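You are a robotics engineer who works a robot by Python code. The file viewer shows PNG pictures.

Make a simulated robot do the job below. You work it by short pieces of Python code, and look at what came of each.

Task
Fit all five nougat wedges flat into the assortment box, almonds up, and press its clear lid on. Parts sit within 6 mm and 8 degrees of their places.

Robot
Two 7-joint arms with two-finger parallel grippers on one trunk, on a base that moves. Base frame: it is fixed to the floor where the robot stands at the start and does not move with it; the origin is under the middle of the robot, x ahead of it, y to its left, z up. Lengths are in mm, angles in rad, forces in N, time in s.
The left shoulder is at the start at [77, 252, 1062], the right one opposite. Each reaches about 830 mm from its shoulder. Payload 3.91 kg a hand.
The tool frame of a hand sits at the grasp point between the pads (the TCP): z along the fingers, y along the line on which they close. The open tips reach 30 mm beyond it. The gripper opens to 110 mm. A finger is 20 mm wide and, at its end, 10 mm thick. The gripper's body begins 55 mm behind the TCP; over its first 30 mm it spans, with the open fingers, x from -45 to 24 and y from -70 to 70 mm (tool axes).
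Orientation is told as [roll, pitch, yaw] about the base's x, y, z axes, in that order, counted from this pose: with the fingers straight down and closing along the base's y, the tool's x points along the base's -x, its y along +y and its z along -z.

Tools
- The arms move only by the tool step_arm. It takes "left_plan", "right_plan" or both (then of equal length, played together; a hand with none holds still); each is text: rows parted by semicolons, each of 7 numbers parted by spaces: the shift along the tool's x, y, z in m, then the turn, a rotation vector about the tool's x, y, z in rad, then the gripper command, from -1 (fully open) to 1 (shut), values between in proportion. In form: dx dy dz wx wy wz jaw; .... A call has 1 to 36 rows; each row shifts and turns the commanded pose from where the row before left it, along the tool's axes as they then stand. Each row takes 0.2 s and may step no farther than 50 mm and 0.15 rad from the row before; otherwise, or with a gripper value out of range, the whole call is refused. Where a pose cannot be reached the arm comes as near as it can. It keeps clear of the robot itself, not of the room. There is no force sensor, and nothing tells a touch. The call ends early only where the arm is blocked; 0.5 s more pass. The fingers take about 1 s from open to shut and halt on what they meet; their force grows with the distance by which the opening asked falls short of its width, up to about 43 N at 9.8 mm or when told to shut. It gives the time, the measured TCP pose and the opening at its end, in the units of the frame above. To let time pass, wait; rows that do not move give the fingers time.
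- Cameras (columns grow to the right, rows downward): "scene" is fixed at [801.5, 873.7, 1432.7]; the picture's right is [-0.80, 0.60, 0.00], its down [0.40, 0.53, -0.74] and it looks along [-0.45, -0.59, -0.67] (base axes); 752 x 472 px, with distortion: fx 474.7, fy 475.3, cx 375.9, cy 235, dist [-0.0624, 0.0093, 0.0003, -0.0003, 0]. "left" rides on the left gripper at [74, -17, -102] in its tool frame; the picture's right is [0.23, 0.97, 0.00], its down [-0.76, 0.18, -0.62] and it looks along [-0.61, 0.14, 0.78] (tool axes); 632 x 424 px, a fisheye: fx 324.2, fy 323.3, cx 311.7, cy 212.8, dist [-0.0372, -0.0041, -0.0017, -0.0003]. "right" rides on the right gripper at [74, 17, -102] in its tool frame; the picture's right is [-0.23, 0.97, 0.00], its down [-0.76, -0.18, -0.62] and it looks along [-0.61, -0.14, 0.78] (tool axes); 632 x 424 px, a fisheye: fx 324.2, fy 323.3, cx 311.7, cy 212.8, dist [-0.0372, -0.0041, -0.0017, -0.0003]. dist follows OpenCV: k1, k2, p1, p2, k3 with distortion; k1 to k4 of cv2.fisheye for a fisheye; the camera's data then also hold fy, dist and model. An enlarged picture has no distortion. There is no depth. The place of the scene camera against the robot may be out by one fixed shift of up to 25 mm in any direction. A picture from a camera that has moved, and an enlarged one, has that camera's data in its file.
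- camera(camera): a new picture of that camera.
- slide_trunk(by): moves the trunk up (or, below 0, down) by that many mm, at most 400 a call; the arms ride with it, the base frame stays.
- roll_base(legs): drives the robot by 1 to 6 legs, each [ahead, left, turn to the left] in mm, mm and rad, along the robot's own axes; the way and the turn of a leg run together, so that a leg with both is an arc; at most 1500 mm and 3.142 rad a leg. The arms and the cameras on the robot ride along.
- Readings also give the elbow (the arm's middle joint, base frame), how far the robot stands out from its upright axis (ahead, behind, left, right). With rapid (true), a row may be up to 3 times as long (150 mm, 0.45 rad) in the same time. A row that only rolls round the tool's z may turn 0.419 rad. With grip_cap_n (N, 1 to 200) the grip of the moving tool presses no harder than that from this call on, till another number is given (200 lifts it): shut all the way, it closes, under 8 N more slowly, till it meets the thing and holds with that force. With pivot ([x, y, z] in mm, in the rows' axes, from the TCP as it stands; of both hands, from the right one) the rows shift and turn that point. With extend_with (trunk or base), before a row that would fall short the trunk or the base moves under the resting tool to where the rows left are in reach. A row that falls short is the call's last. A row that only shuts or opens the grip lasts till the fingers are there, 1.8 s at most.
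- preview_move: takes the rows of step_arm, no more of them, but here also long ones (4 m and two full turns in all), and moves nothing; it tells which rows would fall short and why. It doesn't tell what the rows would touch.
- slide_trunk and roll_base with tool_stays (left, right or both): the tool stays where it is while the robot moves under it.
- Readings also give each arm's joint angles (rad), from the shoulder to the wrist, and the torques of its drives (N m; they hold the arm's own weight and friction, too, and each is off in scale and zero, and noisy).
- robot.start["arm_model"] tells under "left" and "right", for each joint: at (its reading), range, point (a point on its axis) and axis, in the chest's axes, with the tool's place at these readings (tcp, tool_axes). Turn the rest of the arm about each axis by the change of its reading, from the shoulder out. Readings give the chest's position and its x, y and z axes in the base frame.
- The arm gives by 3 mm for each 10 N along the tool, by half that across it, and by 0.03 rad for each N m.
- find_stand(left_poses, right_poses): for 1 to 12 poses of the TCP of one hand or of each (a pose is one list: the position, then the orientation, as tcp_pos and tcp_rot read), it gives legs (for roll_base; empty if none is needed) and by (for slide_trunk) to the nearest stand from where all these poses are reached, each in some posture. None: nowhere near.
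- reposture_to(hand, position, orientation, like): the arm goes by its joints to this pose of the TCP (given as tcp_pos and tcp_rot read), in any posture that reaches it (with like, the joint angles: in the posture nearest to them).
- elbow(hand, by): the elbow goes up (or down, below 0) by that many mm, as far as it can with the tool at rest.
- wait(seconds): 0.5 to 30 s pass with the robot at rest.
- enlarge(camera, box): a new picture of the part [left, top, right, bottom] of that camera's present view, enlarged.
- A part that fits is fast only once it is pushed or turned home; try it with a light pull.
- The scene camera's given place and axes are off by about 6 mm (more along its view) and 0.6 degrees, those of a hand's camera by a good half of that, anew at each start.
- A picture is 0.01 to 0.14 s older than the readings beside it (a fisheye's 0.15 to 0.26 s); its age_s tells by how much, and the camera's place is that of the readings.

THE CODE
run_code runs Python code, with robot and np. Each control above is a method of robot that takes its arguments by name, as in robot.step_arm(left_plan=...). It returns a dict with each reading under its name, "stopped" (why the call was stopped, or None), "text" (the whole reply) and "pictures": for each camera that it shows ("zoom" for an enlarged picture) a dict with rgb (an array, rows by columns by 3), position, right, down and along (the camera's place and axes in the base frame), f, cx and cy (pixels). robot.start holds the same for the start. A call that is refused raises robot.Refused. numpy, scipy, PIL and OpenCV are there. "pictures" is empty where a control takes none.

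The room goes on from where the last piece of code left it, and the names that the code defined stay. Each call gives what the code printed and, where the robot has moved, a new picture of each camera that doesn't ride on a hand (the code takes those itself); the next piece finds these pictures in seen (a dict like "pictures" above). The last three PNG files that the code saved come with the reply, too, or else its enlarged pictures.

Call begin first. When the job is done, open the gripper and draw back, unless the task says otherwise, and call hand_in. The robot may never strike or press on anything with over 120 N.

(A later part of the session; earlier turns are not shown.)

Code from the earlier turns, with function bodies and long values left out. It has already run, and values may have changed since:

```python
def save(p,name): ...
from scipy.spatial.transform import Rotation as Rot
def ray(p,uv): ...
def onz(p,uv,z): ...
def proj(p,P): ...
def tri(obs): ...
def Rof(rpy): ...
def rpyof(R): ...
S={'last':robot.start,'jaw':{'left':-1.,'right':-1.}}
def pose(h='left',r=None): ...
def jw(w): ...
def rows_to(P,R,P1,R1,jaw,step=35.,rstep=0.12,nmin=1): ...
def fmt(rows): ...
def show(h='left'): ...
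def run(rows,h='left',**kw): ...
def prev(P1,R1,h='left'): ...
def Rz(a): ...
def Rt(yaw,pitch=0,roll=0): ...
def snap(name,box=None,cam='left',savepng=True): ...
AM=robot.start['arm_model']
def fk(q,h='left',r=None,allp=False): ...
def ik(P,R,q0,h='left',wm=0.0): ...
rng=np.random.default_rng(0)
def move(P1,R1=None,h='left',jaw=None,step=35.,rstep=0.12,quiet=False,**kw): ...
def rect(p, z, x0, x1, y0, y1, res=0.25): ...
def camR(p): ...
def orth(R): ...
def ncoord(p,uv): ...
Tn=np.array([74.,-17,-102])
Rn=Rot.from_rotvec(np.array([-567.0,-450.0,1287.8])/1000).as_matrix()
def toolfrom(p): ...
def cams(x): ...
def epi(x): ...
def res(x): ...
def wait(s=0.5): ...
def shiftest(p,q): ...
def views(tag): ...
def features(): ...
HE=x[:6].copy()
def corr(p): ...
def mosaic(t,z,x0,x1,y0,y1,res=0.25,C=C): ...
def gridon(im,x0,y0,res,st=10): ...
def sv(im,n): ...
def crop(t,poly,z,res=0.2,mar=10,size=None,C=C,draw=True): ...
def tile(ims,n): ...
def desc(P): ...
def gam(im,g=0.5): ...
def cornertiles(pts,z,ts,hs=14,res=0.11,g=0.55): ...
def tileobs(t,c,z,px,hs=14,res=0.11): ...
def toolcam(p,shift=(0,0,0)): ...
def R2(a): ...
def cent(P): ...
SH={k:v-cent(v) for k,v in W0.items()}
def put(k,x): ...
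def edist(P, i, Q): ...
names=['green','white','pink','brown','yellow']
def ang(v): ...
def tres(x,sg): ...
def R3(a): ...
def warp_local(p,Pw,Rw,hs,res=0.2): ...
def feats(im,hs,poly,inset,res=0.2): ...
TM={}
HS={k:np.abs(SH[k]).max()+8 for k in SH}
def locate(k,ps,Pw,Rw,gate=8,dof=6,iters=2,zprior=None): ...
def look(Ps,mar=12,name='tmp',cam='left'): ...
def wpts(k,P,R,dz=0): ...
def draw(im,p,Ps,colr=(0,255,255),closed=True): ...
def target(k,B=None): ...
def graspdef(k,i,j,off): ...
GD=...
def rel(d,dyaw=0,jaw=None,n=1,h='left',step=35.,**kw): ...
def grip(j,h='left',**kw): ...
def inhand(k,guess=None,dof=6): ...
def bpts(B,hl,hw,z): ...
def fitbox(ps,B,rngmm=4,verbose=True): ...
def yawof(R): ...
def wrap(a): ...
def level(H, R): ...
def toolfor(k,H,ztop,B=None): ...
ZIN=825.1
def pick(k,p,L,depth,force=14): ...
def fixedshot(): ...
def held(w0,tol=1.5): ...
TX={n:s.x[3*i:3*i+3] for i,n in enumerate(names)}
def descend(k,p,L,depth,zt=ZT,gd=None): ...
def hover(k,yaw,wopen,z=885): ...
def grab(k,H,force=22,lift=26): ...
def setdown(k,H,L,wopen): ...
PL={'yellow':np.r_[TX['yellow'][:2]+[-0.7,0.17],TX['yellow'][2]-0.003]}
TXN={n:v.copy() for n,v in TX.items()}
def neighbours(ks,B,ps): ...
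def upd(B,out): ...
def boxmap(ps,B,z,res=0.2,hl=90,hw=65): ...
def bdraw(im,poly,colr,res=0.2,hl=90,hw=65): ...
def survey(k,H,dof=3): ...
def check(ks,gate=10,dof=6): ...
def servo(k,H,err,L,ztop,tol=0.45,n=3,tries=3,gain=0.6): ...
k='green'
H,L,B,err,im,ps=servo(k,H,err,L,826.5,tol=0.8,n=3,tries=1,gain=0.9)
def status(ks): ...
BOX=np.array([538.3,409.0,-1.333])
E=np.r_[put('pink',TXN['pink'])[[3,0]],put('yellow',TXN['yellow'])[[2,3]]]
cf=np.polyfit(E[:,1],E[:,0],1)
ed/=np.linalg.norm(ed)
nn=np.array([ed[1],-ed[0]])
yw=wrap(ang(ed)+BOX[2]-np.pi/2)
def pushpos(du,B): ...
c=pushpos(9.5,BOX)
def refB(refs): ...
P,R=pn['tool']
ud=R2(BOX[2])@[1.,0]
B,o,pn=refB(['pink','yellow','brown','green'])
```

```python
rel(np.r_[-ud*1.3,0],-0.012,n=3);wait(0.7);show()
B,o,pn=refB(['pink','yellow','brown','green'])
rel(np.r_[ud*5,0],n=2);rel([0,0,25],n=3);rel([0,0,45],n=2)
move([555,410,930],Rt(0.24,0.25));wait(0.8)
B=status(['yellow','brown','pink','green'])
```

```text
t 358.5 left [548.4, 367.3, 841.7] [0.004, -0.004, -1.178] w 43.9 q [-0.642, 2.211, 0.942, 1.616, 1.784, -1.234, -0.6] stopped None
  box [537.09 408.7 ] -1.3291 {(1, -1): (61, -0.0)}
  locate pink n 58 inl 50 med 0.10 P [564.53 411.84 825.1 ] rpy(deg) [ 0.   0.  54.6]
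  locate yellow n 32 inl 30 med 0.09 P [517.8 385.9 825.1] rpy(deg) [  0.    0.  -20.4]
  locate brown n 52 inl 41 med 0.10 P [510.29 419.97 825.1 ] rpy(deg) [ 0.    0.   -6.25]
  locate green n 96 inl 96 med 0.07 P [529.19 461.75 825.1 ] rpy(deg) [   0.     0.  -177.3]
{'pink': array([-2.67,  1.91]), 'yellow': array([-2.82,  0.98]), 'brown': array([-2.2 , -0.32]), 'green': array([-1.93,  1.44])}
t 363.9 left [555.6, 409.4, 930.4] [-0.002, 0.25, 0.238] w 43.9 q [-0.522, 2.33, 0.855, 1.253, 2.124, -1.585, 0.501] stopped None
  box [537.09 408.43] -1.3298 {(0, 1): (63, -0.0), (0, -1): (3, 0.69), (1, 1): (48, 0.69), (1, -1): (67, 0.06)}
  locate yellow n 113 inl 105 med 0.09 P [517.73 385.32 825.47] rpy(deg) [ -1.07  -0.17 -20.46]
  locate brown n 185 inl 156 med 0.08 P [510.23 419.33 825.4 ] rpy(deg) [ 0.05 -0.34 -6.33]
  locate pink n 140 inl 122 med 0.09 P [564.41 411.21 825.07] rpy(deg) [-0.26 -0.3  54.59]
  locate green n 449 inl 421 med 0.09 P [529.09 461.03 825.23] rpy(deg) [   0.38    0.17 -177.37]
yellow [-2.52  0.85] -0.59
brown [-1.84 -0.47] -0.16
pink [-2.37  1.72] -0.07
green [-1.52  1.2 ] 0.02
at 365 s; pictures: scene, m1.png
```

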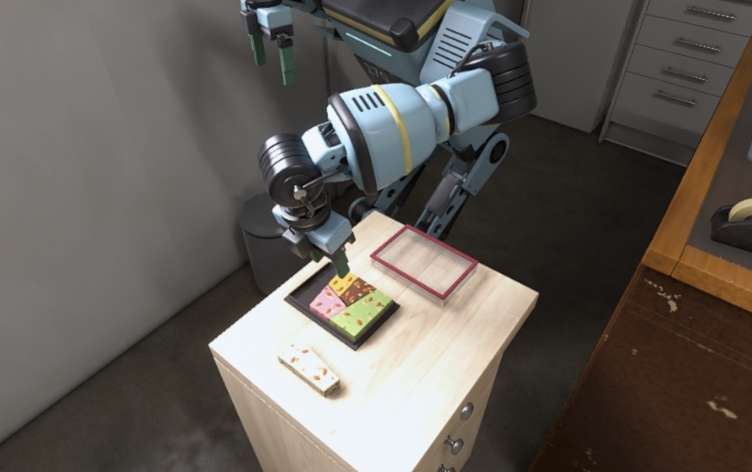

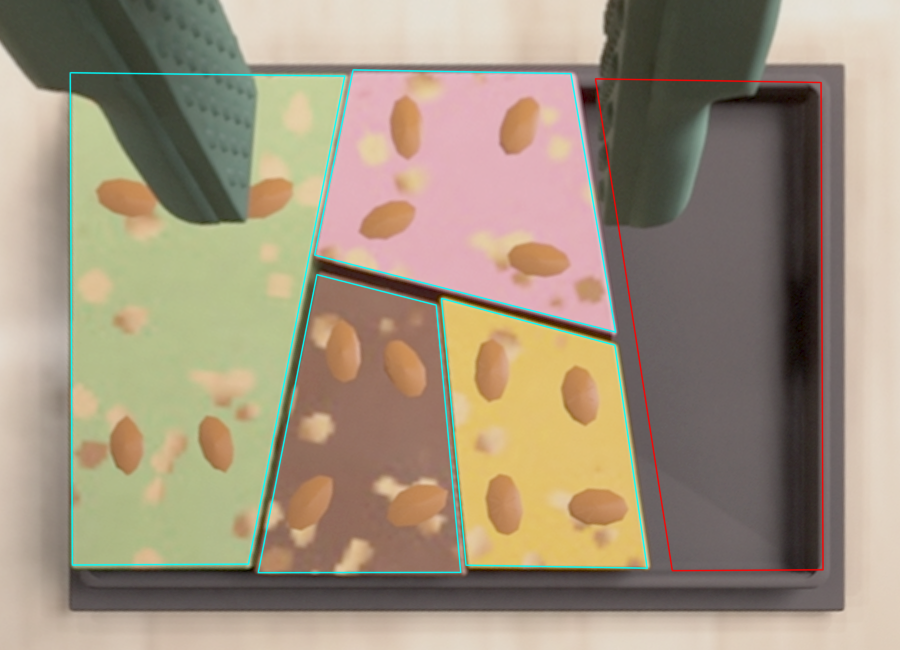

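```python
BOX=np.array([537.6,408.8,-1.330]);REF=[]
TX['white']=TXN['white']+[-0.3,0.0,0]
k='white'
g,a,w=GD[k];gb=R2(TX[k][2])@g;print(gb);GD[k]=(R2(-TX[k][2])@(gb+[2,0]),a,w)
p,L,im=hover(k,wrap(a+np.pi),110)
H,p,L=descend(k,p,L,10.5)
H,w0=grab(k,H,24,36)
Pt,Rtg,y=toolfor(k,H,857);print(Pt,y)
P,R=pose();y0=rpyof(R)[2]
for f in (0.5,1.0):
    move(P+(Pt-P)*f,Rt(y0+(y-y0)*f),step=12,rstep=0.08);held(w0)
rel([0,0,-7],n=2);wait(0.8)
H,L,B,err,im,ps=survey(k,H)
N=neighbours(['pink','yellow'],B,ps);sv(im,'m1.png')
```

```text
[-0.02 -3.28]
t 367.9 left [650.2, 494.0, 885.1] [0.001, 0.003, 0.089] w 109.8 q [-0.784, 2.471, 0.92, 0.686, 2.08, -1.407, 0.0] stopped None
  locate white n 156 inl 140 med 0.10 P [651.44 492.37 821.  ] rpy(deg) [0.   0.   0.07]
[651.59 491.43 821.  ]
  locate white n 123 inl 107 med 0.09 P [650.81 492.19 821.43] rpy(deg) [ 0.03 -0.06  0.1 ]
  in hand [-1.63 -3.45 34.45] change [ 1.64 -0.18  0.26] [ 0.    0.   -0.03]
last step [ -0.43  -0.17 -15.08]
t 370.8 left [647.5, 494.3, 841.2] [0.001, 0.003, 0.089] w 109.8 q [-0.86, 2.468, 0.923, 0.686, 2.084, -1.33, -0.002] stopped None
  locate white n 124 inl 115 med 0.09 P [650.91 492.25 820.48] rpy(deg) [ 0.02 -0.11  0.13]
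  in hand [-2.47 -3.03 20.07] change [ 0.7  -0.61  0.31] [ 0.    0.   -0.02]
t 372.6 left [647.5, 494.3, 841.2] [0.001, 0.003, 0.089] w 98.6 q [-0.86, 2.468, 0.923, 0.686, 2.084, -1.332, -0.002] stopped None
  locate white n 107 inl 97 med 0.08 P [650.86 492.27 820.53] rpy(deg) [ 0.01 -0.11  0.1 ]
  in hand [-2.42 -3.   20.07] change [0.05 0.03 0.  ] [-0.   -0.    0.04]
  locate white n 121 inl 112 med 0.09 P [651.1  491.76 823.99] rpy(deg) [-0.14 -0.23 -0.01]
  in hand [-2.47 -3.01 20.12] change [-0.05 -0.01  0.05] [ 0.17 -0.09  0.09]
t 376.6 left [648.5, 495.6, 875.7] [0.001, 0.003, 0.089] w 98.6 q [-0.796, 2.463, 0.922, 0.695, 2.077, -1.391, 0.002] stopped None
  locate white n 106 inl 97 med 0.09 P [651.46 492.51 856.51] rpy(deg) [ 0.05 -0.12  0.06]
  in hand [-2.5  -3.   20.16] change [-0.08 -0.    0.08] [-0.   -0.    0.01]
[551.5  353.11 877.16] 1.805710169411726
t 379.3 left [601.2, 422.7, 877.8] [-0.003, -0.003, 0.946] w 98.6 q [-0.557, 2.344, 0.761, 1.278, 2.026, -1.236, 1.22] stopped None
t 382.0 left [550.3, 354.6, 876.0] [0.001, 0.001, 1.814] w 98.6 q [-0.398, 2.361, 0.637, 1.62, 2.019, -1.119, 2.344] stopped None
  locate white n 91 inl 82 med 0.08 P [553.54 356.11 851.07] rpy(deg) [ 0.13  0.03 98.8 ]
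  in hand [-2.49 -3.03 20.16] change [ 0.01 -0.03 -0.  ] [ 0.    0.   -0.02]
  box [537.93 408.66] -1.3306 {(0, 1): (83, 0.0), (1, 1): (39, 0.01)}
  to go: dx dy [ 0.59 -0.01] dyaw -0.0070 top z 851.1
  locate pink n 11 inl 11 med 0.08 P [564.65 411.13 825.1 ] rpy(deg) [ 0.    0.   54.43]
   pink vs expected [ 0.14 -0.66] -0.11
few matches 4
at 384 s; pictures: scene, m1.png
```

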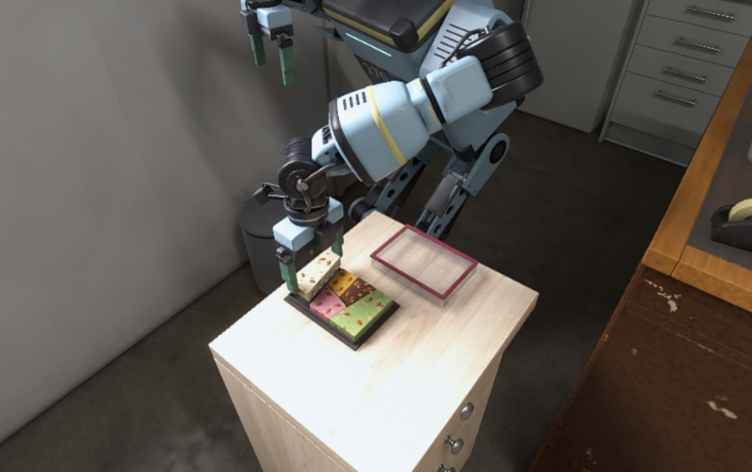

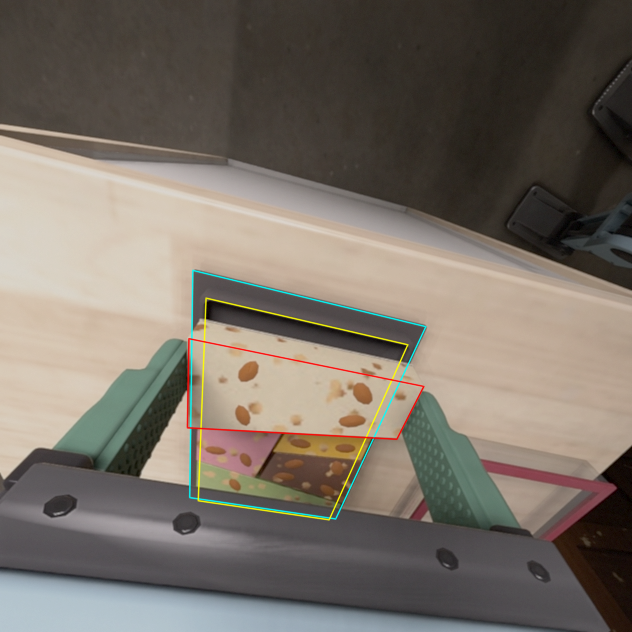

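```python
FH=(85.05,60.0)
for n in PL: PL[n][:2]+=[0.3,-0.3]
TX['white']=TXN['white']+[0,0,0]
H,L,B,err,im,ps=survey(k,H)
H,L,B,err,im,ps=servo(k,H,err,L,847.8,tol=0.8,n=2,tries=2,gain=0.8)
H,L,B,err,im,ps=servo(k,H,err,L,841,tol=5,n=3,tries=1)
TX['white']=TXN['white']+[-1.2,0,0]
H,L,B,err,im,ps=survey(k,H)
H,L,B,err,im,ps=servo(k,H,err,L,835.5,tol=0.65,n=3,tries=4,gain=0.8)
p=look(wpts(k,*L),40);sv(gam(p['rgb'],0.65),'m1.png')
```

```text
locate white n 87 inl 78 med 0.09 P [553.51 356.11 851.07] rpy(deg) [ 0.13  0.03 98.83]
  in hand [-2.5  -3.   20.16] change [-0.01  0.03  0.  ] [ 0.    0.   -0.03]
  box [537.5  408.86] -1.3310 {(0, 1): (83, 0.0), (1, 1): (39, 0.1), (1, -1): (21, 0.35)}
  to go: dx dy [ 0.25 -0.1 ] dyaw -0.0080 top z 851.1
  locate white n 85 inl 75 med 0.08 P [553.18 357.33 846.36] rpy(deg) [ 0.12  0.01 98.32]
  in hand [-2.48 -3.   20.16] change [ 0.02 -0.01 -0.  ] [ 0.   -0.    0.03]
  box [537.13 409.66] -1.3302 {(0, 1): (83, 0.0), (1, 1): (39, -0.1), (1, -1): (20, -0.21)}
  to go: dx dy [ 0.24 -0.51] dyaw 0.0018 top z 846.4
  locate white n 85 inl 76 med 0.09 P [553.63 356.95 841.65] rpy(deg) [ 0.11  0.01 98.36]
  in hand [-2.48 -2.98 20.16] change [-0.    0.02  0.  ] [-0. -0.  0.]
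  box [537.43 409.67] -1.3300 {(0, 1): (83, -0.0), (1, 1): (38, 0.07), (1, -1): (21, 0.35)}
  to go: dx dy [ 0.12 -0.12] dyaw 0.0013 top z 841.6
  locate white n 83 inl 72 med 0.09 P [553.63 356.96 841.65] rpy(deg) [ 0.11  0.01 98.39]
  in hand [-2.49 -2.99 20.16] change [-0.01 -0.   -0.  ] [ 0.    0.   -0.03]
  box [537.43 409.67] -1.3300 {(0, 1): (83, -0.0), (1, 1): (38, 0.06), (1, -1): (21, 0.34)}
  to go: dx dy [-0.17  1.03] dyaw 0.0007 top z 841.6
  locate white n 82 inl 73 med 0.08 P [552.73 357.61 835.34] rpy(deg) [ 0.14 -0.01 98.35]
  in hand [-2.49 -3.01 20.16] change [ 0.01 -0.02 -0.  ] [ 0.   -0.    0.05]
  box [536.51 410.18] -1.3297 {(0, 1): (83, 0.0), (1, 1): (51, -0.0), (1, -1): (12, 0.06)}
  to go: dx dy [-0.18  0.9 ] dyaw 0.0018 top z 835.3
  locate white n 86 inl 75 med 0.09 P [553.79 357.74 834.66] rpy(deg) [ 0.09  0.   98.34]
  in hand [-2.48 -3.03 20.16] change [ 0.   -0.02 -0.  ] [ 0.   -0.    0.01]
  box [537.63 408.69] -1.3290 {(0, 1): (82, -0.0), (1, 1): (52, -0.05), (1, -1): (12, -0.29)}
  to go: dx dy [-0.09 -0.71] dyaw 0.0027 top z 834.7
  locate white n 89 inl 81 med 0.07 P [553.36 357.45 834.75] rpy(deg) [ 0.12  0.02 98.32]
  in hand [-2.48 -3.01 20.16] change [0.01 0.01 0.  ] [-0.   -0.    0.01]
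  box [537.14 409.31] -1.3300 {(0, 1): (82, -0.0), (1, 1): (51, 0.0), (1, -1): (12, 0.08)}
  to go: dx dy [-0.2   0.18] dyaw 0.0020 top z 834.7
at 391 s; pictures: scene, m1.png
```

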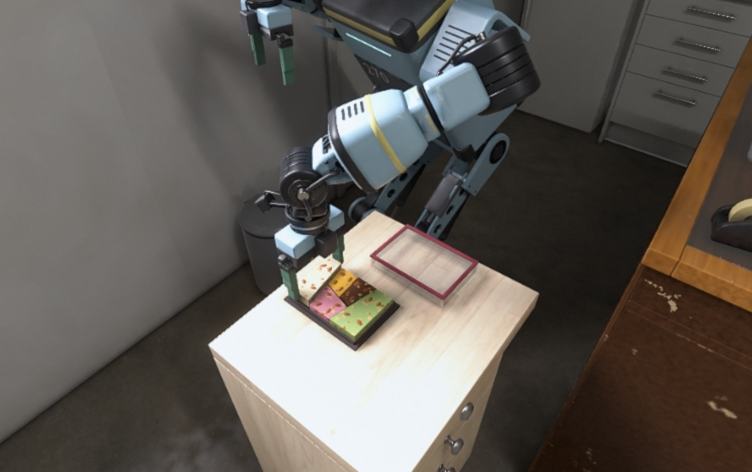

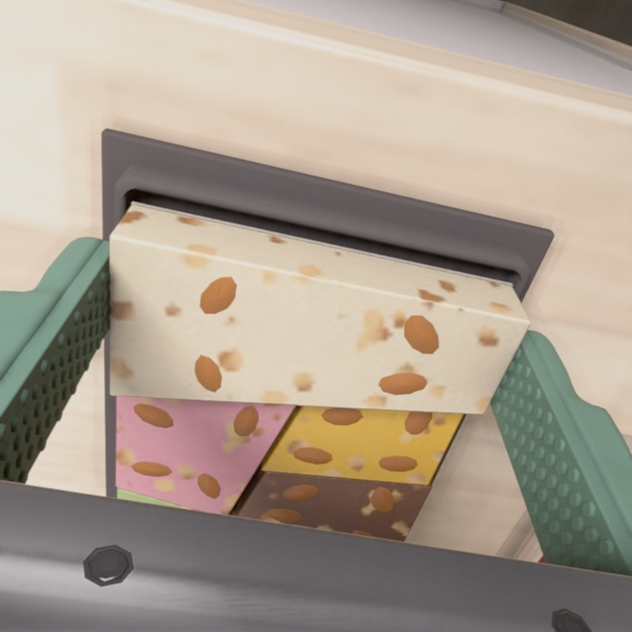

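```python
H,L,B,err,im,ps=servo(k,H,err*0,L,829.5,tol=5,n=4,tries=1)
H,L,B,err,im,ps=servo(k,H,err*0,L,826.8,tol=5,n=2,tries=1)
setdown(k,H,L,110)
move([550,390,925],Rt(1.0,0.1),quiet=True);move([555,410,935],Rt(0.24,0.25));wait(0.8)
B=status(names)
z=robot.enlarge(camera='scene',box=[275,215,495,360])['pictures']['zoom'];save(z,'m2.png')
```

```text
locate white n 86 inl 75 med 0.08 P [553.39 358.03 829.49] rpy(deg) [ 0.12  0.02 98.31]
  in hand [-2.5  -3.   20.16] change [-0.02  0.02  0.  ] [ 0.    0.   -0.04]
  box [537.25 409.61] -1.3305 {(0, 1): (82, -0.0), (1, 1): (47, -0.0), (1, -1): (12, 0.01)}
  to go: dx dy [-0.14 -0.1 ] dyaw 0.0016 top z 829.5
  locate white n 92 inl 84 med 0.08 P [553.77 357.21 827.31] rpy(deg) [ 0.13  0.01 98.36]
  in hand [-2.49 -3.   20.16] change [ 0.01 -0.01 -0.  ] [-0. -0.  0.]
  box [537.5  408.77] -1.3294 {(0, 1): (82, -0.0), (1, 1): (42, -0.04), (1, -1): (12, -0.1)}
  to go: dx dy [-0.22 -0.12] dyaw 0.0019 top z 827.3
t 395.2 left [549.9, 353.9, 844.8] [0.002, 0.0, 1.804] w 98.6 q [-0.461, 2.37, 0.625, 1.613, 1.993, -1.056, 2.342] stopped None
  locate white n 91 inl 79 med 0.08 P [553.11 357.08 824.58] rpy(deg) [ 0.11 -0.01 98.57]
  in hand [-2.45 -2.99 20.55] change [0.04 0.01 0.4 ] [ 0.   -0.    0.06]
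t 399.1 left [551.2, 354.1, 914.5] [0.001, 0.0, 1.808] w 109.8 q [-0.328, 2.36, 0.648, 1.609, 2.059, -1.197, 2.318] stopped None
t 402.6 left [555.7, 409.0, 935.5] [0.003, 0.253, 0.24] w 109.8 q [-0.508, 2.334, 0.852, 1.253, 2.128, -1.597, 0.504] stopped None
  box [537.22 409.32] -1.3297 {(0, 1): (63, -0.0), (0, -1): (3, -0.25), (1, 1): (84, -0.09), (1, -1): (67, -0.11)}
  locate green n 562 inl 527 med 0.09 P [529.17 461.4  824.76] rpy(deg) [   0.26    0.15 -177.37]
  locate white n 244 inl 199 med 0.11 P [553.55 357.82 824.85] rpy(deg) [ 0.02 -0.08 98.52]
  locate pink n 138 inl 128 med 0.08 P [564.43 411.54 824.71] rpy(deg) [-0.22 -0.27 54.55]
  locate brown n 179 inl 155 med 0.09 P [510.3  419.7  824.86] rpy(deg) [ 0.27 -0.28 -6.34]
  locate yellow n 113 inl 107 med 0.09 P [517.78 385.67 825.01] rpy(deg) [ -0.8   -0.21 -20.46]
green [-1.03  1.03] 0.01
white [-1.3   0.33] 0.07
pink [-1.85  1.48] -0.12
brown [-1.36 -0.66] -0.19
yellow [-2.02  0.64] -0.60
at 403 s; pictures: scene, m1.png, m2.png
```

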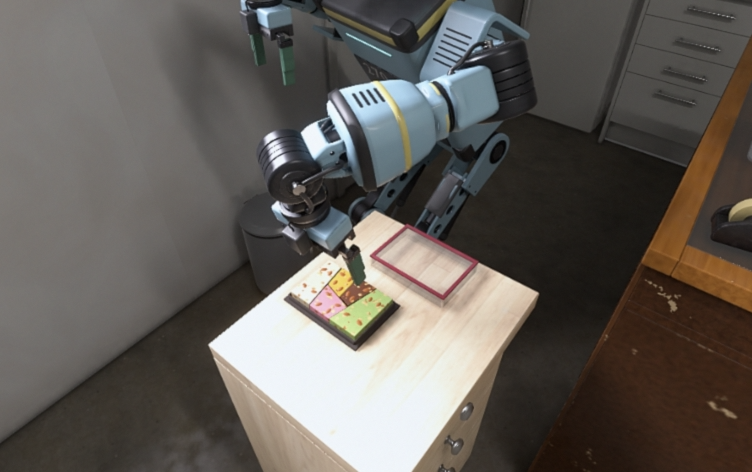

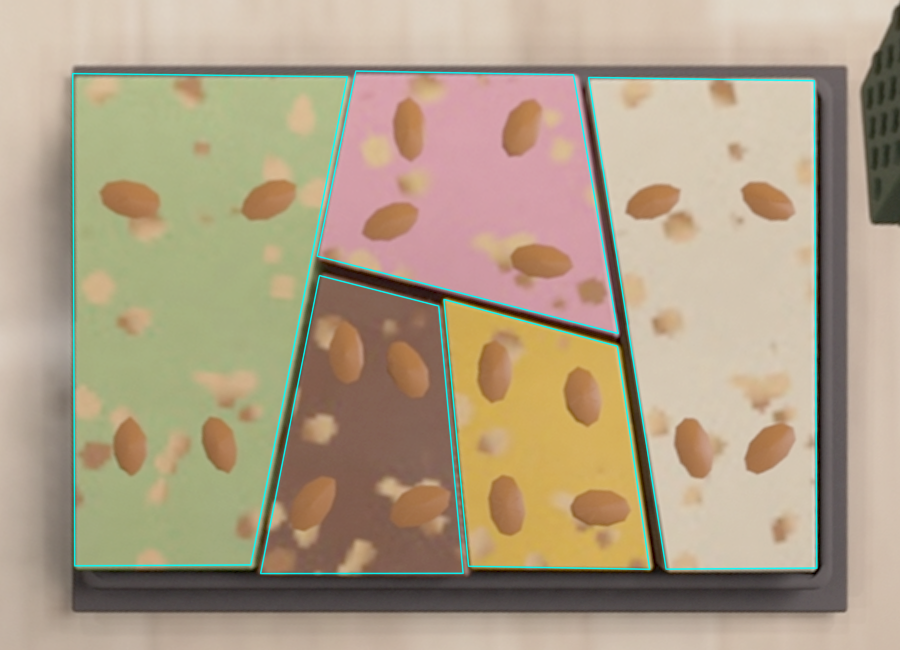

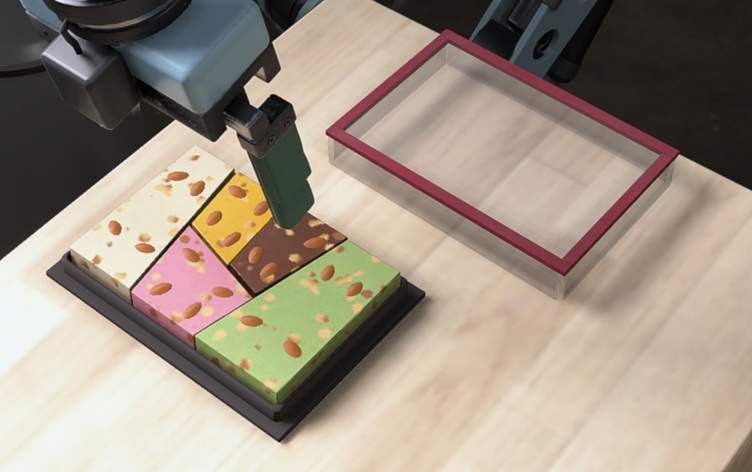

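```python
BOX=B.copy();PLfinal={n:v.copy() for n,v in PL.items()}
move([400,440,960],Rt(0.24,0.35));wait(0.8)
pl1=corr(snap('pl1',[130,0,500,290],savepng=False))
move([390,470,930],Rt(1.4,0.0),quiet=True);move([385,450,900],Rt(2.5,-0.1));wait(0.8)
pl2=corr(snap('pl2',[200,60,430,280],savepng=False));sv(gam(pl2['rgb'],0.8),'m1.png')
move([380,450,1040],Rt(2.5,-0.15));wait(0.8)
pb=corr(snap('pb',savepng=False));sv(gam(pb['rgb'],0.7),'m2.png')
pb2=corr(snap('pb2',[120,20,520,290],savepng=False));sv(gam(pb2['rgb'],0.6),'m3.png')
print(S['last']['text'])
```

```text
t 404.9 left [397.5, 441.5, 958.8] [0.005, 0.34, 0.242] w 109.8 q [-0.127, 1.883, 0.742, 1.82, 2.026, -1.803, 0.714] stopped None
t 411.1 left [384.5, 449.6, 900.2] [0.0, -0.093, 2.498] w 109.8 q [0.377, 1.997, 0.007, 2.091, 1.843, -1.299, 3.012] stopped None
t 413.2 left [381.3, 449.6, 1040.3] [-0.004, -0.152, 2.499] w 109.8 q [0.546, 2.161, 0.133, 1.955, 2.117, -1.593, 2.894] stopped None
time: 414.0
left_tcp_pos: [381.2, 449.5, 1040.1]
left_tcp_rot: [-0.004, -0.153, 2.499]
left_grip_width: 109.8
left_joint angles: [0.546, 2.161, 0.133, 1.957, 2.117, -1.592, 2.894]
left_joint torques: [8.54, 10.91, 6.99, -4.17, -0.07, -0.09, 0.01]
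left_elbow: [109.9, 527.9, 1251.5]
right_tcp_pos: [430.4, 38.4, 1091.0]
right_tcp_rot: [0.0, 0.001, 0.001]
right_grip_width: 110.0
right_joint angles: [2.499, 0.089, -1.328, 1.511, -1.211, 1.85, -1.623]
right_joint torques: [17.8, 2.51, 7.13, -2.26, 0.01, 0.07, 0.12]
right_elbow: [385.8, -255.8, 1190.2]
trunk travel left (down, up): [-325.0, 190.0]
robot x, y, heading: [-1.5, -1.5, -0.0]
stands out: [489.0, 312.0, 605.0, 319.0]
chest position: [60.1, -0.3, 1071.8]
chest axes: [[0.845, 0.0, -0.5347], [0.0, 1.0, 0.0], [0.5347, 0.0, 0.845]]
at 414 s; pictures: scene, m1.png, m2.png, m3.png
```

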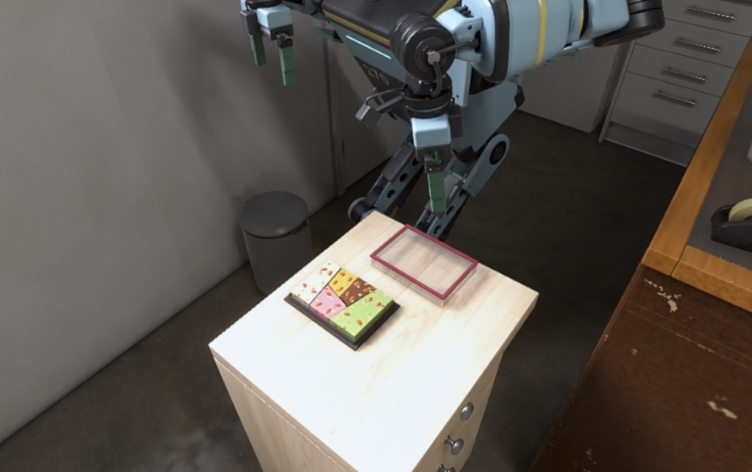

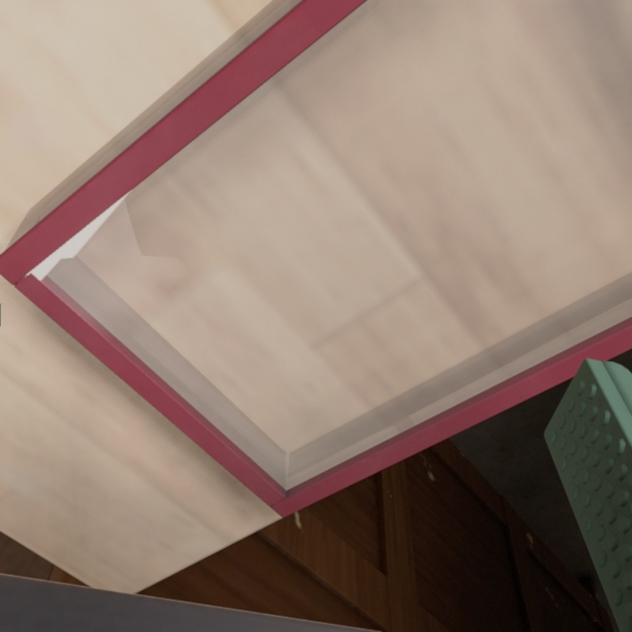

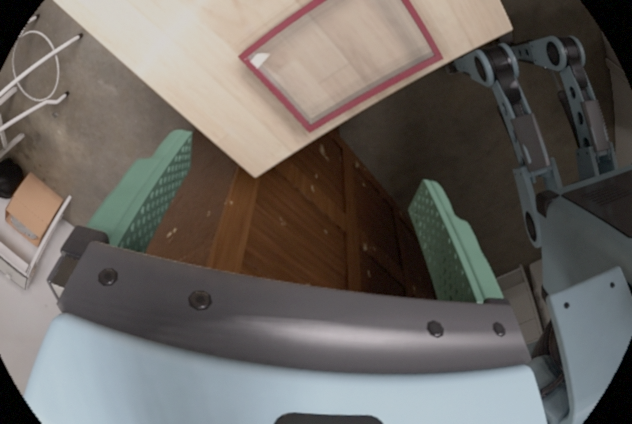

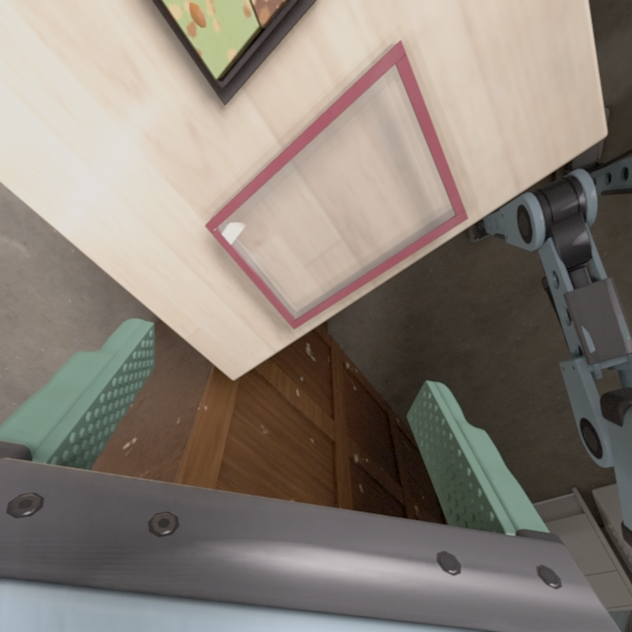

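```python
sc=seen['scene']
print('right knee',tri([(sc,(357,209)),(pb,(553,53))]))
print('left hip',tri([(sc,(497,150)),(pb,(533,229))]))
zz=robot.enlarge(camera='scene',box=[330,90,540,260])['pictures']['zoom'];sv(gam(zz['rgb'],0.6),'m1.png')
pk=corr(snap('pk',[430,0,632,200],savepng=False));sv(gam(pk['rgb'],0.6),'m2.png')
Rr=R2(-0.24)
for z in (850,900,950): print(z,Rr@onz(sc,(640,262),z)[0][:2],Rr@onz(sc,(752,20),z)[0][:2])
print('floor corner',Rr@onz(pb2,(328,330),0)[0][:2],Rr@onz(pb2,(440,510),0)[0][:2])
yl=0.24+np.pi/2
def ends(c,a=0.24,d=92): 
    u=np.array([-np.sin(a),np.cos(a)]);return c+u*d,c-u*d
LP=[];RP=[]
for c,z in [(np.array([366,432]),843),(np.array([366,432]),900),(BOX[:2],900),(BOX[:2],845)]:
    l,r=ends(c);LP.append([*l,z,0,0,0.24-np.pi/2]);RP.append([*r,z,0,0,0.24+np.pi/2])
print(robot.find_stand(left_poses=LP,right_poses=RP)['text'])
```

```text
right knee (array([230.49,  61.12, 637.12]), [14.8, 14.8])
left hip (array([-217.36,  125.59,  683.33]), [0.1, 0.1])
850 [244.64 654.83] [-1523.36   617.4 ]
900 [308.27 655.11] [-1308.02   620.89]
950 [371.9 655.4] [-1092.68   624.39]
floor corner [-68.57 672.98] [-1523.36   831.6 ]
legs: [[75.0, 75.0, 0.0], [0.0, 0.0, 0.524]]
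by: -100.0
at 414 s; pictures: scene, m1.png, m2.png
```

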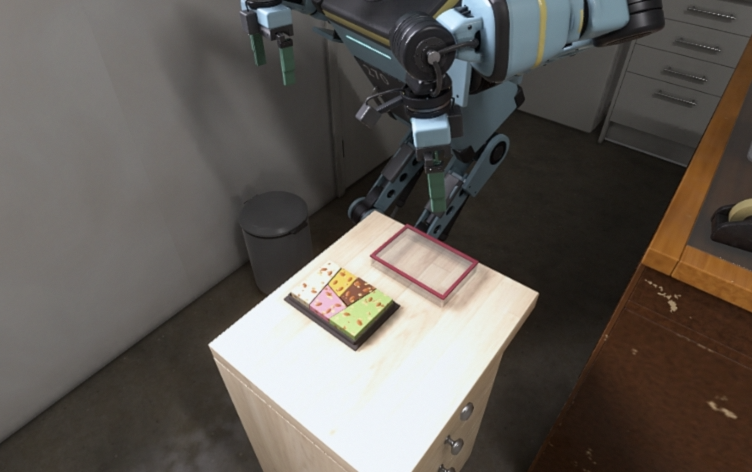

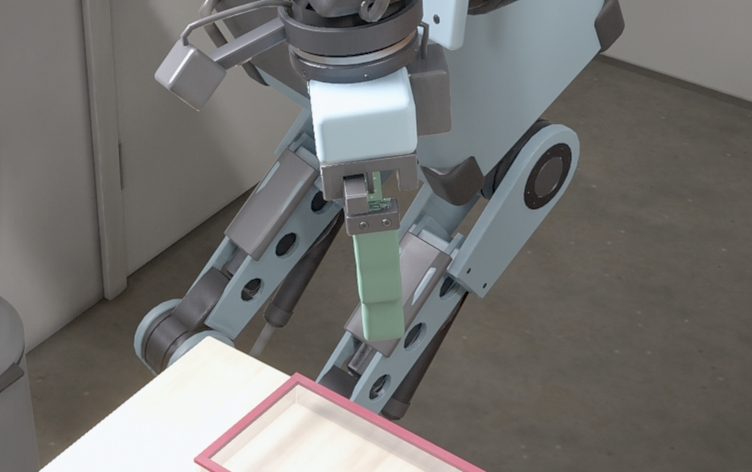

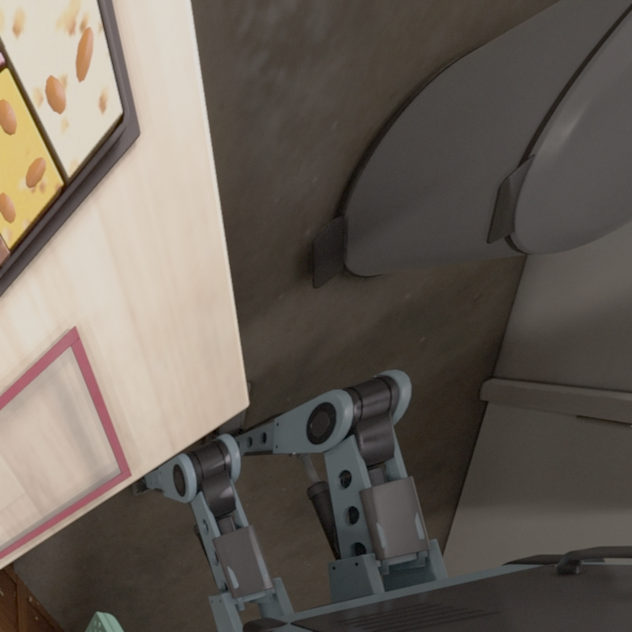

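```python
print('right knee',tri([(zz,(172,333)),(pk,(368,397))]))
print('table near edge',Rr@onz(pb2,(607,133),801)[0][:2],Rr@onz(pb2,(234,380),801)[0][:2])
def fakestate(xp,yp,h=0.24,dz=0):
    r=dict(S['last']);Rh=Rz(h);r['chest position']=(Rh@(np.array([60,0,1072+dz])+[xp,yp,0])).tolist();r['chest axes']=(np.array(S['last']['chest axes'])@Rh.T).tolist();return r
keep=S['last']
for xp,yp in [(0,200),(0,260),(30,240)]:
    S['last']=fakestate(xp,yp);print('stand',xp,yp)
    for h,idx,yaw,q0 in [('left',0,0.24-np.pi/2,np.array([-0.5,2.1,0.8,1.6,1.8,-1.3,-1.0])),('right',1,0.24+np.pi/2,np.array(keep['right_joint angles']))]:
        for c,z in [(np.array([366,432]),843),(BOX[:2],880)]:
            q,e,m=ik(np.r_[ends(c)[idx],z],Rt(yaw),q0,h,wm=0.5);print(h,q,round(e,2),round(m,2),Rz(-0.24)@fk(q,h,allp=True)[2][3])
    S['last']=keep
```

```text
right knee (array([175.91, -38.25, 544.92]), [10.2, 10.2])
table near edge [385.24 151.2 ] [376.98 526.94]
stand 0 200
left [-0.61  2.34  0.99  2.05  1.69 -1.2  -0.42] 0.01 0.23 [ 312.97  674.44 1141.62]
left [-0.99  2.57  1.57  1.46  1.57 -1.48 -0.69] 5.8 0.0 [ 372.31  608.09 1065.89]
right [ 2.25  0.12 -1.78  1.74 -1.57  1.36 -3.  ] 5.53 0.0 [ 409.44  -61.34 1092.79]
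right [ 2.51  0.15 -2.12  1.59 -1.57  1.01 -3.  ] 20.22 0.0 [ 392.27  -77.37 1168.84]
stand 0 260
left [-0.71  2.48  1.13  2.02  1.67 -1.24 -0.29] 0.01 0.09 [ 347.29  696.18 1129.27]
left [-1.    2.57  1.57  1.57  1.56 -1.37 -0.58] 12.31 0.0 [ 372.34  668.09 1064.02]
right [ 2.31  0.27 -1.86  1.89 -1.57  1.3  -3.  ] 6.09 0.0 [ 401.68  -52.36 1111.69]
right [ 2.65  0.21 -2.32  1.72 -1.57  0.83 -3.  ] 20.77 0.0 [ 374.95  -39.18 1204.85]
stand 30 240
left [-0.65  2.4   1.06  2.15  1.65 -1.21 -0.25] 0.01 0.16 [ 359.01  697.26 1138.51]
left [-0.99  2.57  1.57  1.6   1.57 -1.45 -0.55] 7.31 0.0 [ 402.31  648.09 1065.79]
right [ 2.24  0.23 -1.77  1.9  -1.57  1.38 -3.  ] 3.14 0.0 [ 436.18  -60.82 1090.57]
right [ 2.56  0.25 -2.15  1.73 -1.57  1.02 -3.  ] 18.31 0.0 [ 413.41  -69.54 1181.33]
at 414 s; pictures: none, as the robot has not moved
```

```python
def famsearch(h,idx,yaw,n=16):
    rg=np.array(AM[h]['range']);out=[]
    for i in range(n):
        q,e,m=ik(np.r_[ends(np.array([450,420]))[idx],870],Rt(yaw),rng.uniform(rg[:,0],rg[:,1]),h,wm=0.5)
        if e>0.3 or any(np.abs(q-o[0]).max()<0.4 for o in out): continue
        r=[ik(np.r_[ends(c)[idx],z],Rt(yaw),q,h,wm=0.5) for c,z in [(np.array([366,432]),843),(BOX[:2],880)]]
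        out.append((q,[(round(a[1],1),round(a[2],2)) for a in r],Rz(-0.24)@fk(q,h,allp=True)[2][3]))
    for o in out: print(' ',h,*o)
for xp,yp in [(0,200),(0,260)]:
    S['last']=fakestate(xp,yp);print('stand',xp,yp)
    famsearch('left',0,0.24-np.pi/2);famsearch('right',1,0.24+np.pi/2)
    S['last']=keep
```

```text
stand 0 200
  left [ 2.21  0.69 -1.68  1.72 -1.52  1.5   2.6 ] [(np.float64(0.0), np.float64(0.27)), (np.float64(0.0), np.float64(0.5))] [ 352.6   639.89 1079.7 ]
  left [-0.67  2.51  1.11  1.72 -1.33  1.28  2.56] [(np.float64(0.0), np.float64(0.21)), (np.float64(5.8), np.float64(0.0))] [ 350.89  625.47 1141.85]
  right [ 2.26  0.14 -1.75  1.4  -1.42  1.44  2.81] [(np.float64(0.0), np.float64(0.0)), (np.float64(0.0), np.float64(0.48))] [ 408.72  -69.37 1096.75]
  right [ 2.18  0.15 -1.64  1.4   1.63 -1.52 -0.33] [(np.float64(0.0), np.float64(0.52)), (np.float64(0.0), np.float64(0.44))] [ 410.19  -72.19 1074.54]
stand 0 260
  left [ 2.18  0.54 -1.64  1.67  1.61 -1.52 -0.45] [(np.float64(0.0), np.float64(0.49)), (np.float64(0.0), np.float64(0.45))] [ 377.66  657.06 1073.52]
  left [ 2.23  0.53 -1.71  1.67 -1.49  1.48  2.69] [(np.float64(0.0), np.float64(0.14)), (np.float64(0.0), np.float64(0.51))] [ 377.36  655.92 1086.96]
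  right [ 2.19  0.32 -1.65  1.54  1.62 -1.51 -0.36] [(np.float64(0.0), np.float64(0.54)), (np.float64(0.0), np.float64(0.45))] [ 401.92  -68.24 1075.81]
at 414 s; pictures: none, as the robot has not moved
```

```python
move([400,420,1090],Rt(1.2),quiet=True);move([420,330,1090],Rt(0.0))
qL,e,m=ik(np.array([450,230,1060.]),Rt(-np.pi/2),np.array([2.18,0.54,-1.64,1.67,1.61,-1.52,-0.45]),'left',wm=0.5);print(qL,e,m)
qR,e,m=ik(np.array([450,-130,1060.]),Rt(np.pi/2),np.array([2.19,0.32,-1.65,1.54,1.62,-1.51,-0.36]),'right',wm=0.5);print(qR,e,m)
try:
    r=robot.reposture_to(hand='right',position=[450,-130,1060],orientation=[0,0,np.pi/2],like=[float(v) for v in qR]);S['last']=r;show('right')
    r=robot.reposture_to(hand='left',position=[450,230,1060],orientation=[0,0,-np.pi/2],like=[float(v) for v in qL]);S['last']=r;show('left')
except robot.Refused as e: print('refused',e)
print(S['last']['text'])
```

```text
t 419.1 left [421.7, 330.7, 1088.5] [-0.006, 0.005, 0.001] w 109.8 q [0.175, 2.178, 0.759, 1.925, 2.201, -1.621, 0.716] stopped None
[ 2.54  0.86 -1.5   1.92  1.96 -1.83 -0.45] 0.005780983544842067 0.1788657502162163
[ 2.53  0.59 -1.49  1.84  1.98 -1.76 -0.26] 0.005063296811835814 0.24777343826360299
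t 425.2 right [450.0, -130.1, 1059.0] [0.003, -0.002, 1.576] w 110.0 q [2.527, 0.59, -1.485, 1.845, 1.979, -1.766, -0.265] stopped None
t 430.9 left [449.3, 230.1, 1060.6] [0.002, 0.003, -1.566] w 109.8 q [2.55, 0.852, -1.503, 1.911, 1.967, -1.831, -0.447] stopped None
time: 430.9
left_tcp_pos: [449.3, 230.1, 1060.6]
left_tcp_rot: [0.002, 0.003, -1.566]
left_grip_width: 109.8
left_joint angles: [2.55, 0.852, -1.503, 1.911, 1.967, -1.831, -0.447]
left_joint torques: [14.68, -1.53, 7.79, -2.41, -0.08, 0.08, 0.06]
left_elbow: [296.2, 486.2, 1161.7]
right_tcp_pos: [450.4, -130.3, 1060.2]
right_tcp_rot: [0.001, -0.002, 1.576]
right_grip_width: 110.0
right_joint angles: [2.536, 0.59, -1.487, 1.843, 1.983, -1.766, -0.265]
right_joint torques: [17.02, -1.07, 7.06, -2.76, -0.03, 0.08, 0.09]
right_elbow: [345.5, -411.1, 1178.3]
trunk travel left (down, up): [-325.0, 190.0]
robot x, y, heading: [-1.5, -1.5, -0.0]
stands out: [520.0, 312.0, 550.0, 476.0]
chest position: [60.1, -0.4, 1072.3]
chest axes: [[0.8453, 0.0, -0.5343], [0.0, 1.0, 0.0001], [0.5343, 0.0, 0.8453]]
at 431 s; pictures: scene
```

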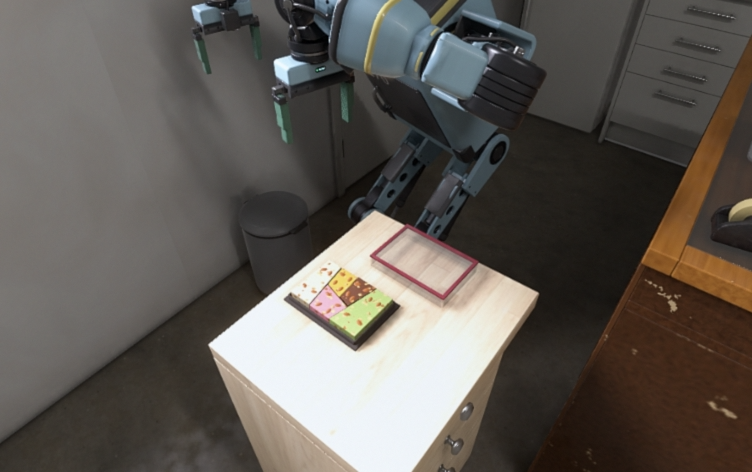

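```python
r=robot.roll_base(legs=[[0,0,0.24],[0,40,0]]);S['last']=r;print(r['stopped'],r['robot x, y, heading'],r['stands out']);wait(0.8)
p=snap('r0',cam='right',savepng=False);sv(gam(p['rgb'],0.6),'m1.png')
p=snap('l0',cam='left',savepng=False);sv(gam(p['rgb'],0.6),'m2.png')
```

```text
None [-6.4, 35.8, 0.24] [520.0, 312.0, 550.0, 476.0]
at 434 s; pictures: scene, m1.png, m2.png
```

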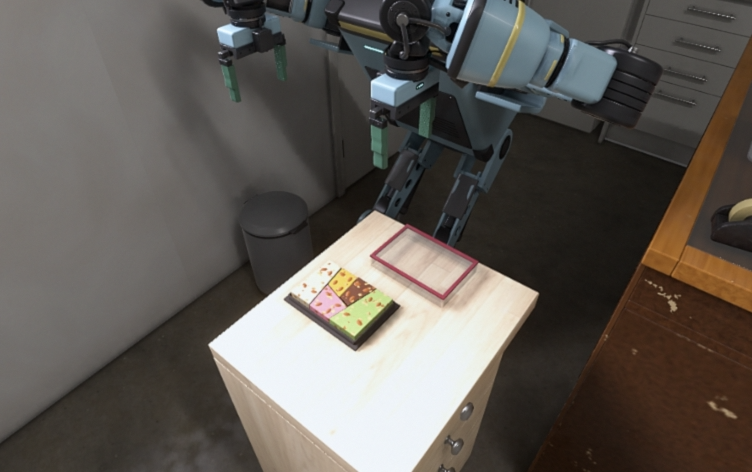

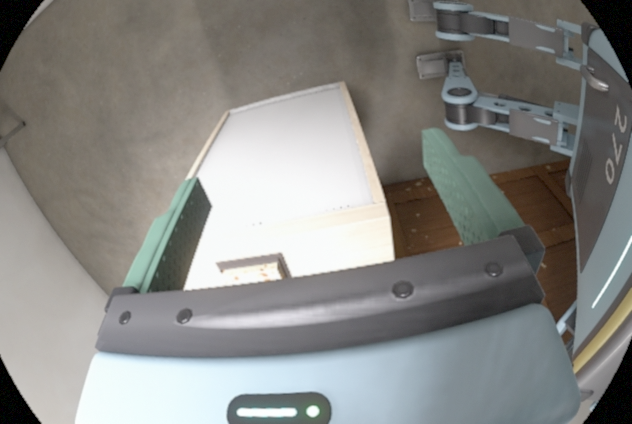

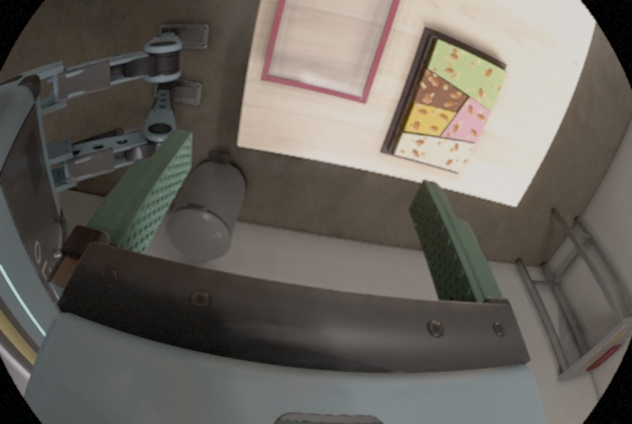

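```python
print('tape',Rr@onz(sc,(712,235),900)[0][:2],Rr@onz(sc,(745,203),980)[0][:2])
r=robot.roll_base(legs=[[0,200,0]]);S['last']=r;wait(0.8);print(r['stopped']);print(S['last']['text'])
p=snap('r0',cam='right',savepng=False);sv(gam(p['rgb'],0.8),'m1.png')
p=snap('l0',cam='left',savepng=False);sv(gam(p['rgb'],0.8),'m2.png')
```

```text
tape [158.4  736.51] [160.84 752.7 ]
None
time: 437.4
left_tcp_pos: [324.4, 562.6, 1059.7]
left_tcp_rot: [0.0, 0.002, -1.324]
left_grip_width: 109.8
left_joint angles: [2.55, 0.852, -1.503, 1.911, 1.965, -1.829, -0.447]
left_joint torques: [15.28, -1.86, 7.65, -2.65, -0.03, 0.01, 0.01]
left_elbow: [114.9, 770.9, 1161.0]
right_tcp_pos: [411.0, 214.1, 1060.5]
right_tcp_rot: [0.002, -0.002, 1.819]
right_grip_width: 110.0
right_joint angles: [2.534, 0.59, -1.487, 1.843, 1.983, -1.766, -0.265]
right_joint torques: [17.05, -0.84, 7.04, -2.54, -0.02, 0.02, 0.1]
right_elbow: [378.1, -86.3, 1180.5]
trunk travel left (down, up): [-324.0, 190.0]
robot x, y, heading: [-58.2, 228.3, 0.243]
stands out: [520.0, 312.0, 550.0, 476.0]
chest position: [2.3, 244.3, 1072.2]
chest axes: [[0.8205, 0.2031, -0.5343], [-0.2403, 0.9707, 0.0], [0.5186, 0.1284, 0.8453]]
at 437 s; pictures: scene, m1.png, m2.png
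```

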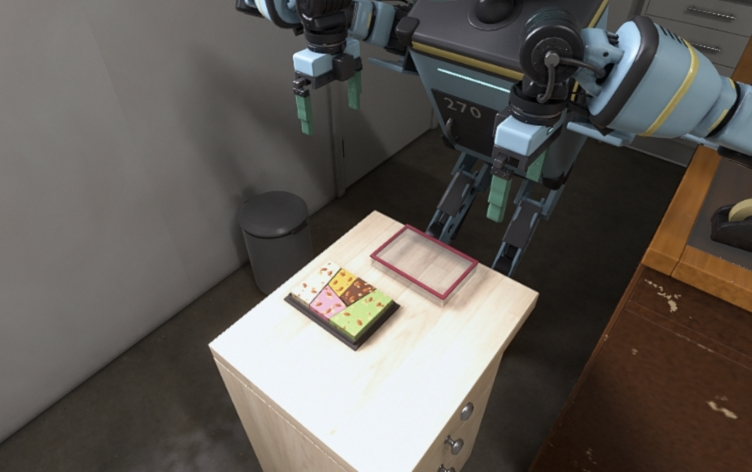

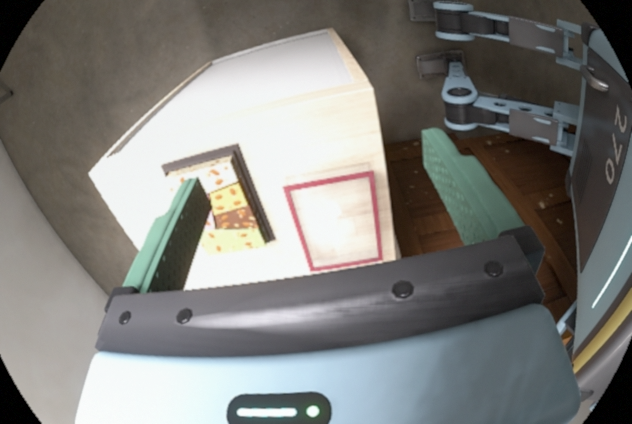

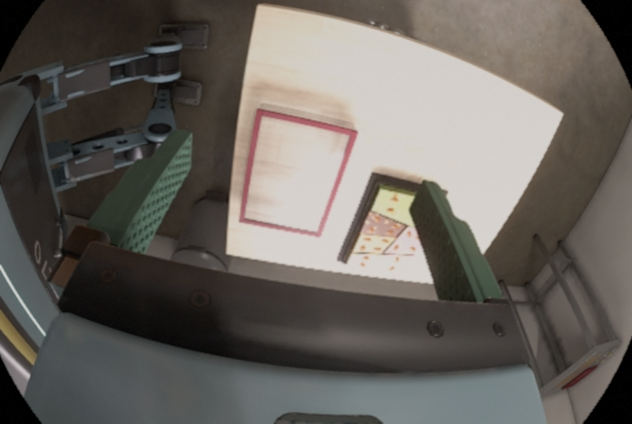

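```python
CAL={'left':dict(Tn=Tn,Rn=Rn,HE=HE),'right':dict(Tn=Tn*[1,-1,1],Rn=np.diag([1.,-1,1])@Rn@np.diag([-1.,1,1]),HE=np.zeros(6))}
def snap(name,box=None,cam='left',savepng=False):
    if box is None: p=robot.camera(camera=cam)['pictures'][cam]
    else: p=robot.enlarge(camera=cam,box=[int(v) for v in box])['pictures']['zoom']
    p=dict(p);p['tcp']=pose(cam);p['cam']=cam;return p
def toolfrom(p):
    c=CAL[p['cam']];Rc=orth(camR(p));R1=Rc@c['Rn'].T;P1=p['position']-R1@c['Tn'];P2,R2_=p['tcp']
    return (P1+P2)/2,R1@Rot.from_rotvec(0.5*Rot.from_matrix(R1.T@R2_).as_rotvec()).as_matrix()
def corr(p,he=None):
    c=CAL[p['cam']];he=c['HE'] if he is None else he
    P,R=p['tool'] if 'tool' in p else toolfrom(p);q=dict(p);Rc=R@c['Rn']@Rot.from_rotvec(he[3:]/1000).as_matrix()
    q['position']=P+R@(c['Tn']+he[:3]);q['right'],q['down'],q['along']=Rc.T;q['tool']=(P,R);return q
def look(Ps,mar=12,name='tmp',cam='left'):
    p0=corr(snap('tmp0',cam=cam));uv=proj(p0,Ps);lo=np.maximum(uv.min(0)-mar,0);hi=np.minimum(uv.max(0)+mar,[632,424])
    return corr(snap(name,[*lo,*hi],cam=cam))
def wpose(n,B): return np.r_[B[:2]+R2(B[2])@PL[n][:2],ZIN],Rz(B[2]+PL[n][2])
def wobs(ps,B,gate=8):
    obs=[]
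    for k in names:
        Pw,Rw=wpose(k,B)
        TL=np.array([f[0] for f in TM[k]]);TD=np.array([f[1] for f in TM[k]]);TS=np.array([f[2:] for f in TM[k]])
        for j,p in enumerate(ps):
            for L_,d,sz,an,ch in feats(warp_local(p,Pw,Rw,HS[k]),HS[k],SH[k],-gate/2):
                ok=(np.linalg.norm(TL-L_,axis=1)<gate)&(TS[:,2]==ch)&(abs((TS[:,1]-an+180)%360-180)<15)&(abs(np.log(TS[:,0]/sz))<0.2)
                if not ok.any(): continue
                D=np.linalg.norm(TD-d,axis=1);D[~ok]=1e4;i=D.argmin()
                if D[i]<190: obs.append((np.r_[PL[k][:2]+R2(PL[k][2])@TL[i],0],ncoord(p,proj(p,Pw+Rw@np.r_[L_,0])[0])))
    return np.array([o[0] for o in obs]),np.array([o[1] for o in obs])
def boxshots(cam,B): return [look(wpts(n,*wpose(n,B)),16,cam=cam) for n in ['green','white']]+[look(np.r_[wpts('pink',*wpose('pink',B)),wpts('yellow',*wpose('yellow',B)),wpts('brown',*wpose('brown',B))],12,cam=cam)]
OB=[]
def calview(h,P,R):
    move(P,R,h=h,quiet=True);wait(0.9);show(h)
    ps=boxshots(h,BOX);X,N=wobs(ps,BOX);OB.append((h,ps[0]['tool'],X,N));print(len(X),S['last'][h+'_elbow']);return ps
for P,R in [([480,500,990],Rt(-1.33)),([530,450,930],Rt(-1.33)),([545,420,950],Rt(-0.4,0.15)),([540,430,910],Rt(-1.33))]:
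    ps=calview('left',P,R)
move([420,560,1000],Rt(-1.33))
sv(tile([p['rgb'] for p in ps],3),'m1.png')
```

```text
t 440.1 left [480.8, 501.6, 990.7] [0.0, -0.005, -1.334] w 109.8 q [2.372, 0.424, -1.578, 1.356, 1.766, -1.7, -0.632] stopped None
738 [227.3, 675.9, 1132.9]
t 442.1 left [529.5, 449.3, 930.2] [0.001, 0.002, -1.325] w 109.8 q [2.283, 0.206, -1.653, 1.103, 1.723, -1.592, -0.674] stopped None
751 [266.2, 609.1, 1111.1]
t 445.1 left [544.4, 419.5, 949.8] [0.0, 0.155, -0.402] w 109.8 q [2.29, -0.065, -1.649, 0.658, 1.749, -1.794, 0.079] stopped None
749 [284.1, 524.6, 1106.4]
t 448.1 left [538.7, 428.0, 909.2] [0.004, 0.001, -1.329] w 109.8 q [2.232, 0.134, -1.646, 1.021, 1.684, -1.571, -0.688] stopped None
780 [278.0, 590.8, 1096.3]
t 449.8 left [422.4, 562.5, 1000.1] [0.003, -0.005, -1.328] w 109.8 q [2.421, 0.679, -1.59, 1.616, 1.803, -1.714, -0.618] stopped None
at 450 s; pictures: scene, m1.png
```

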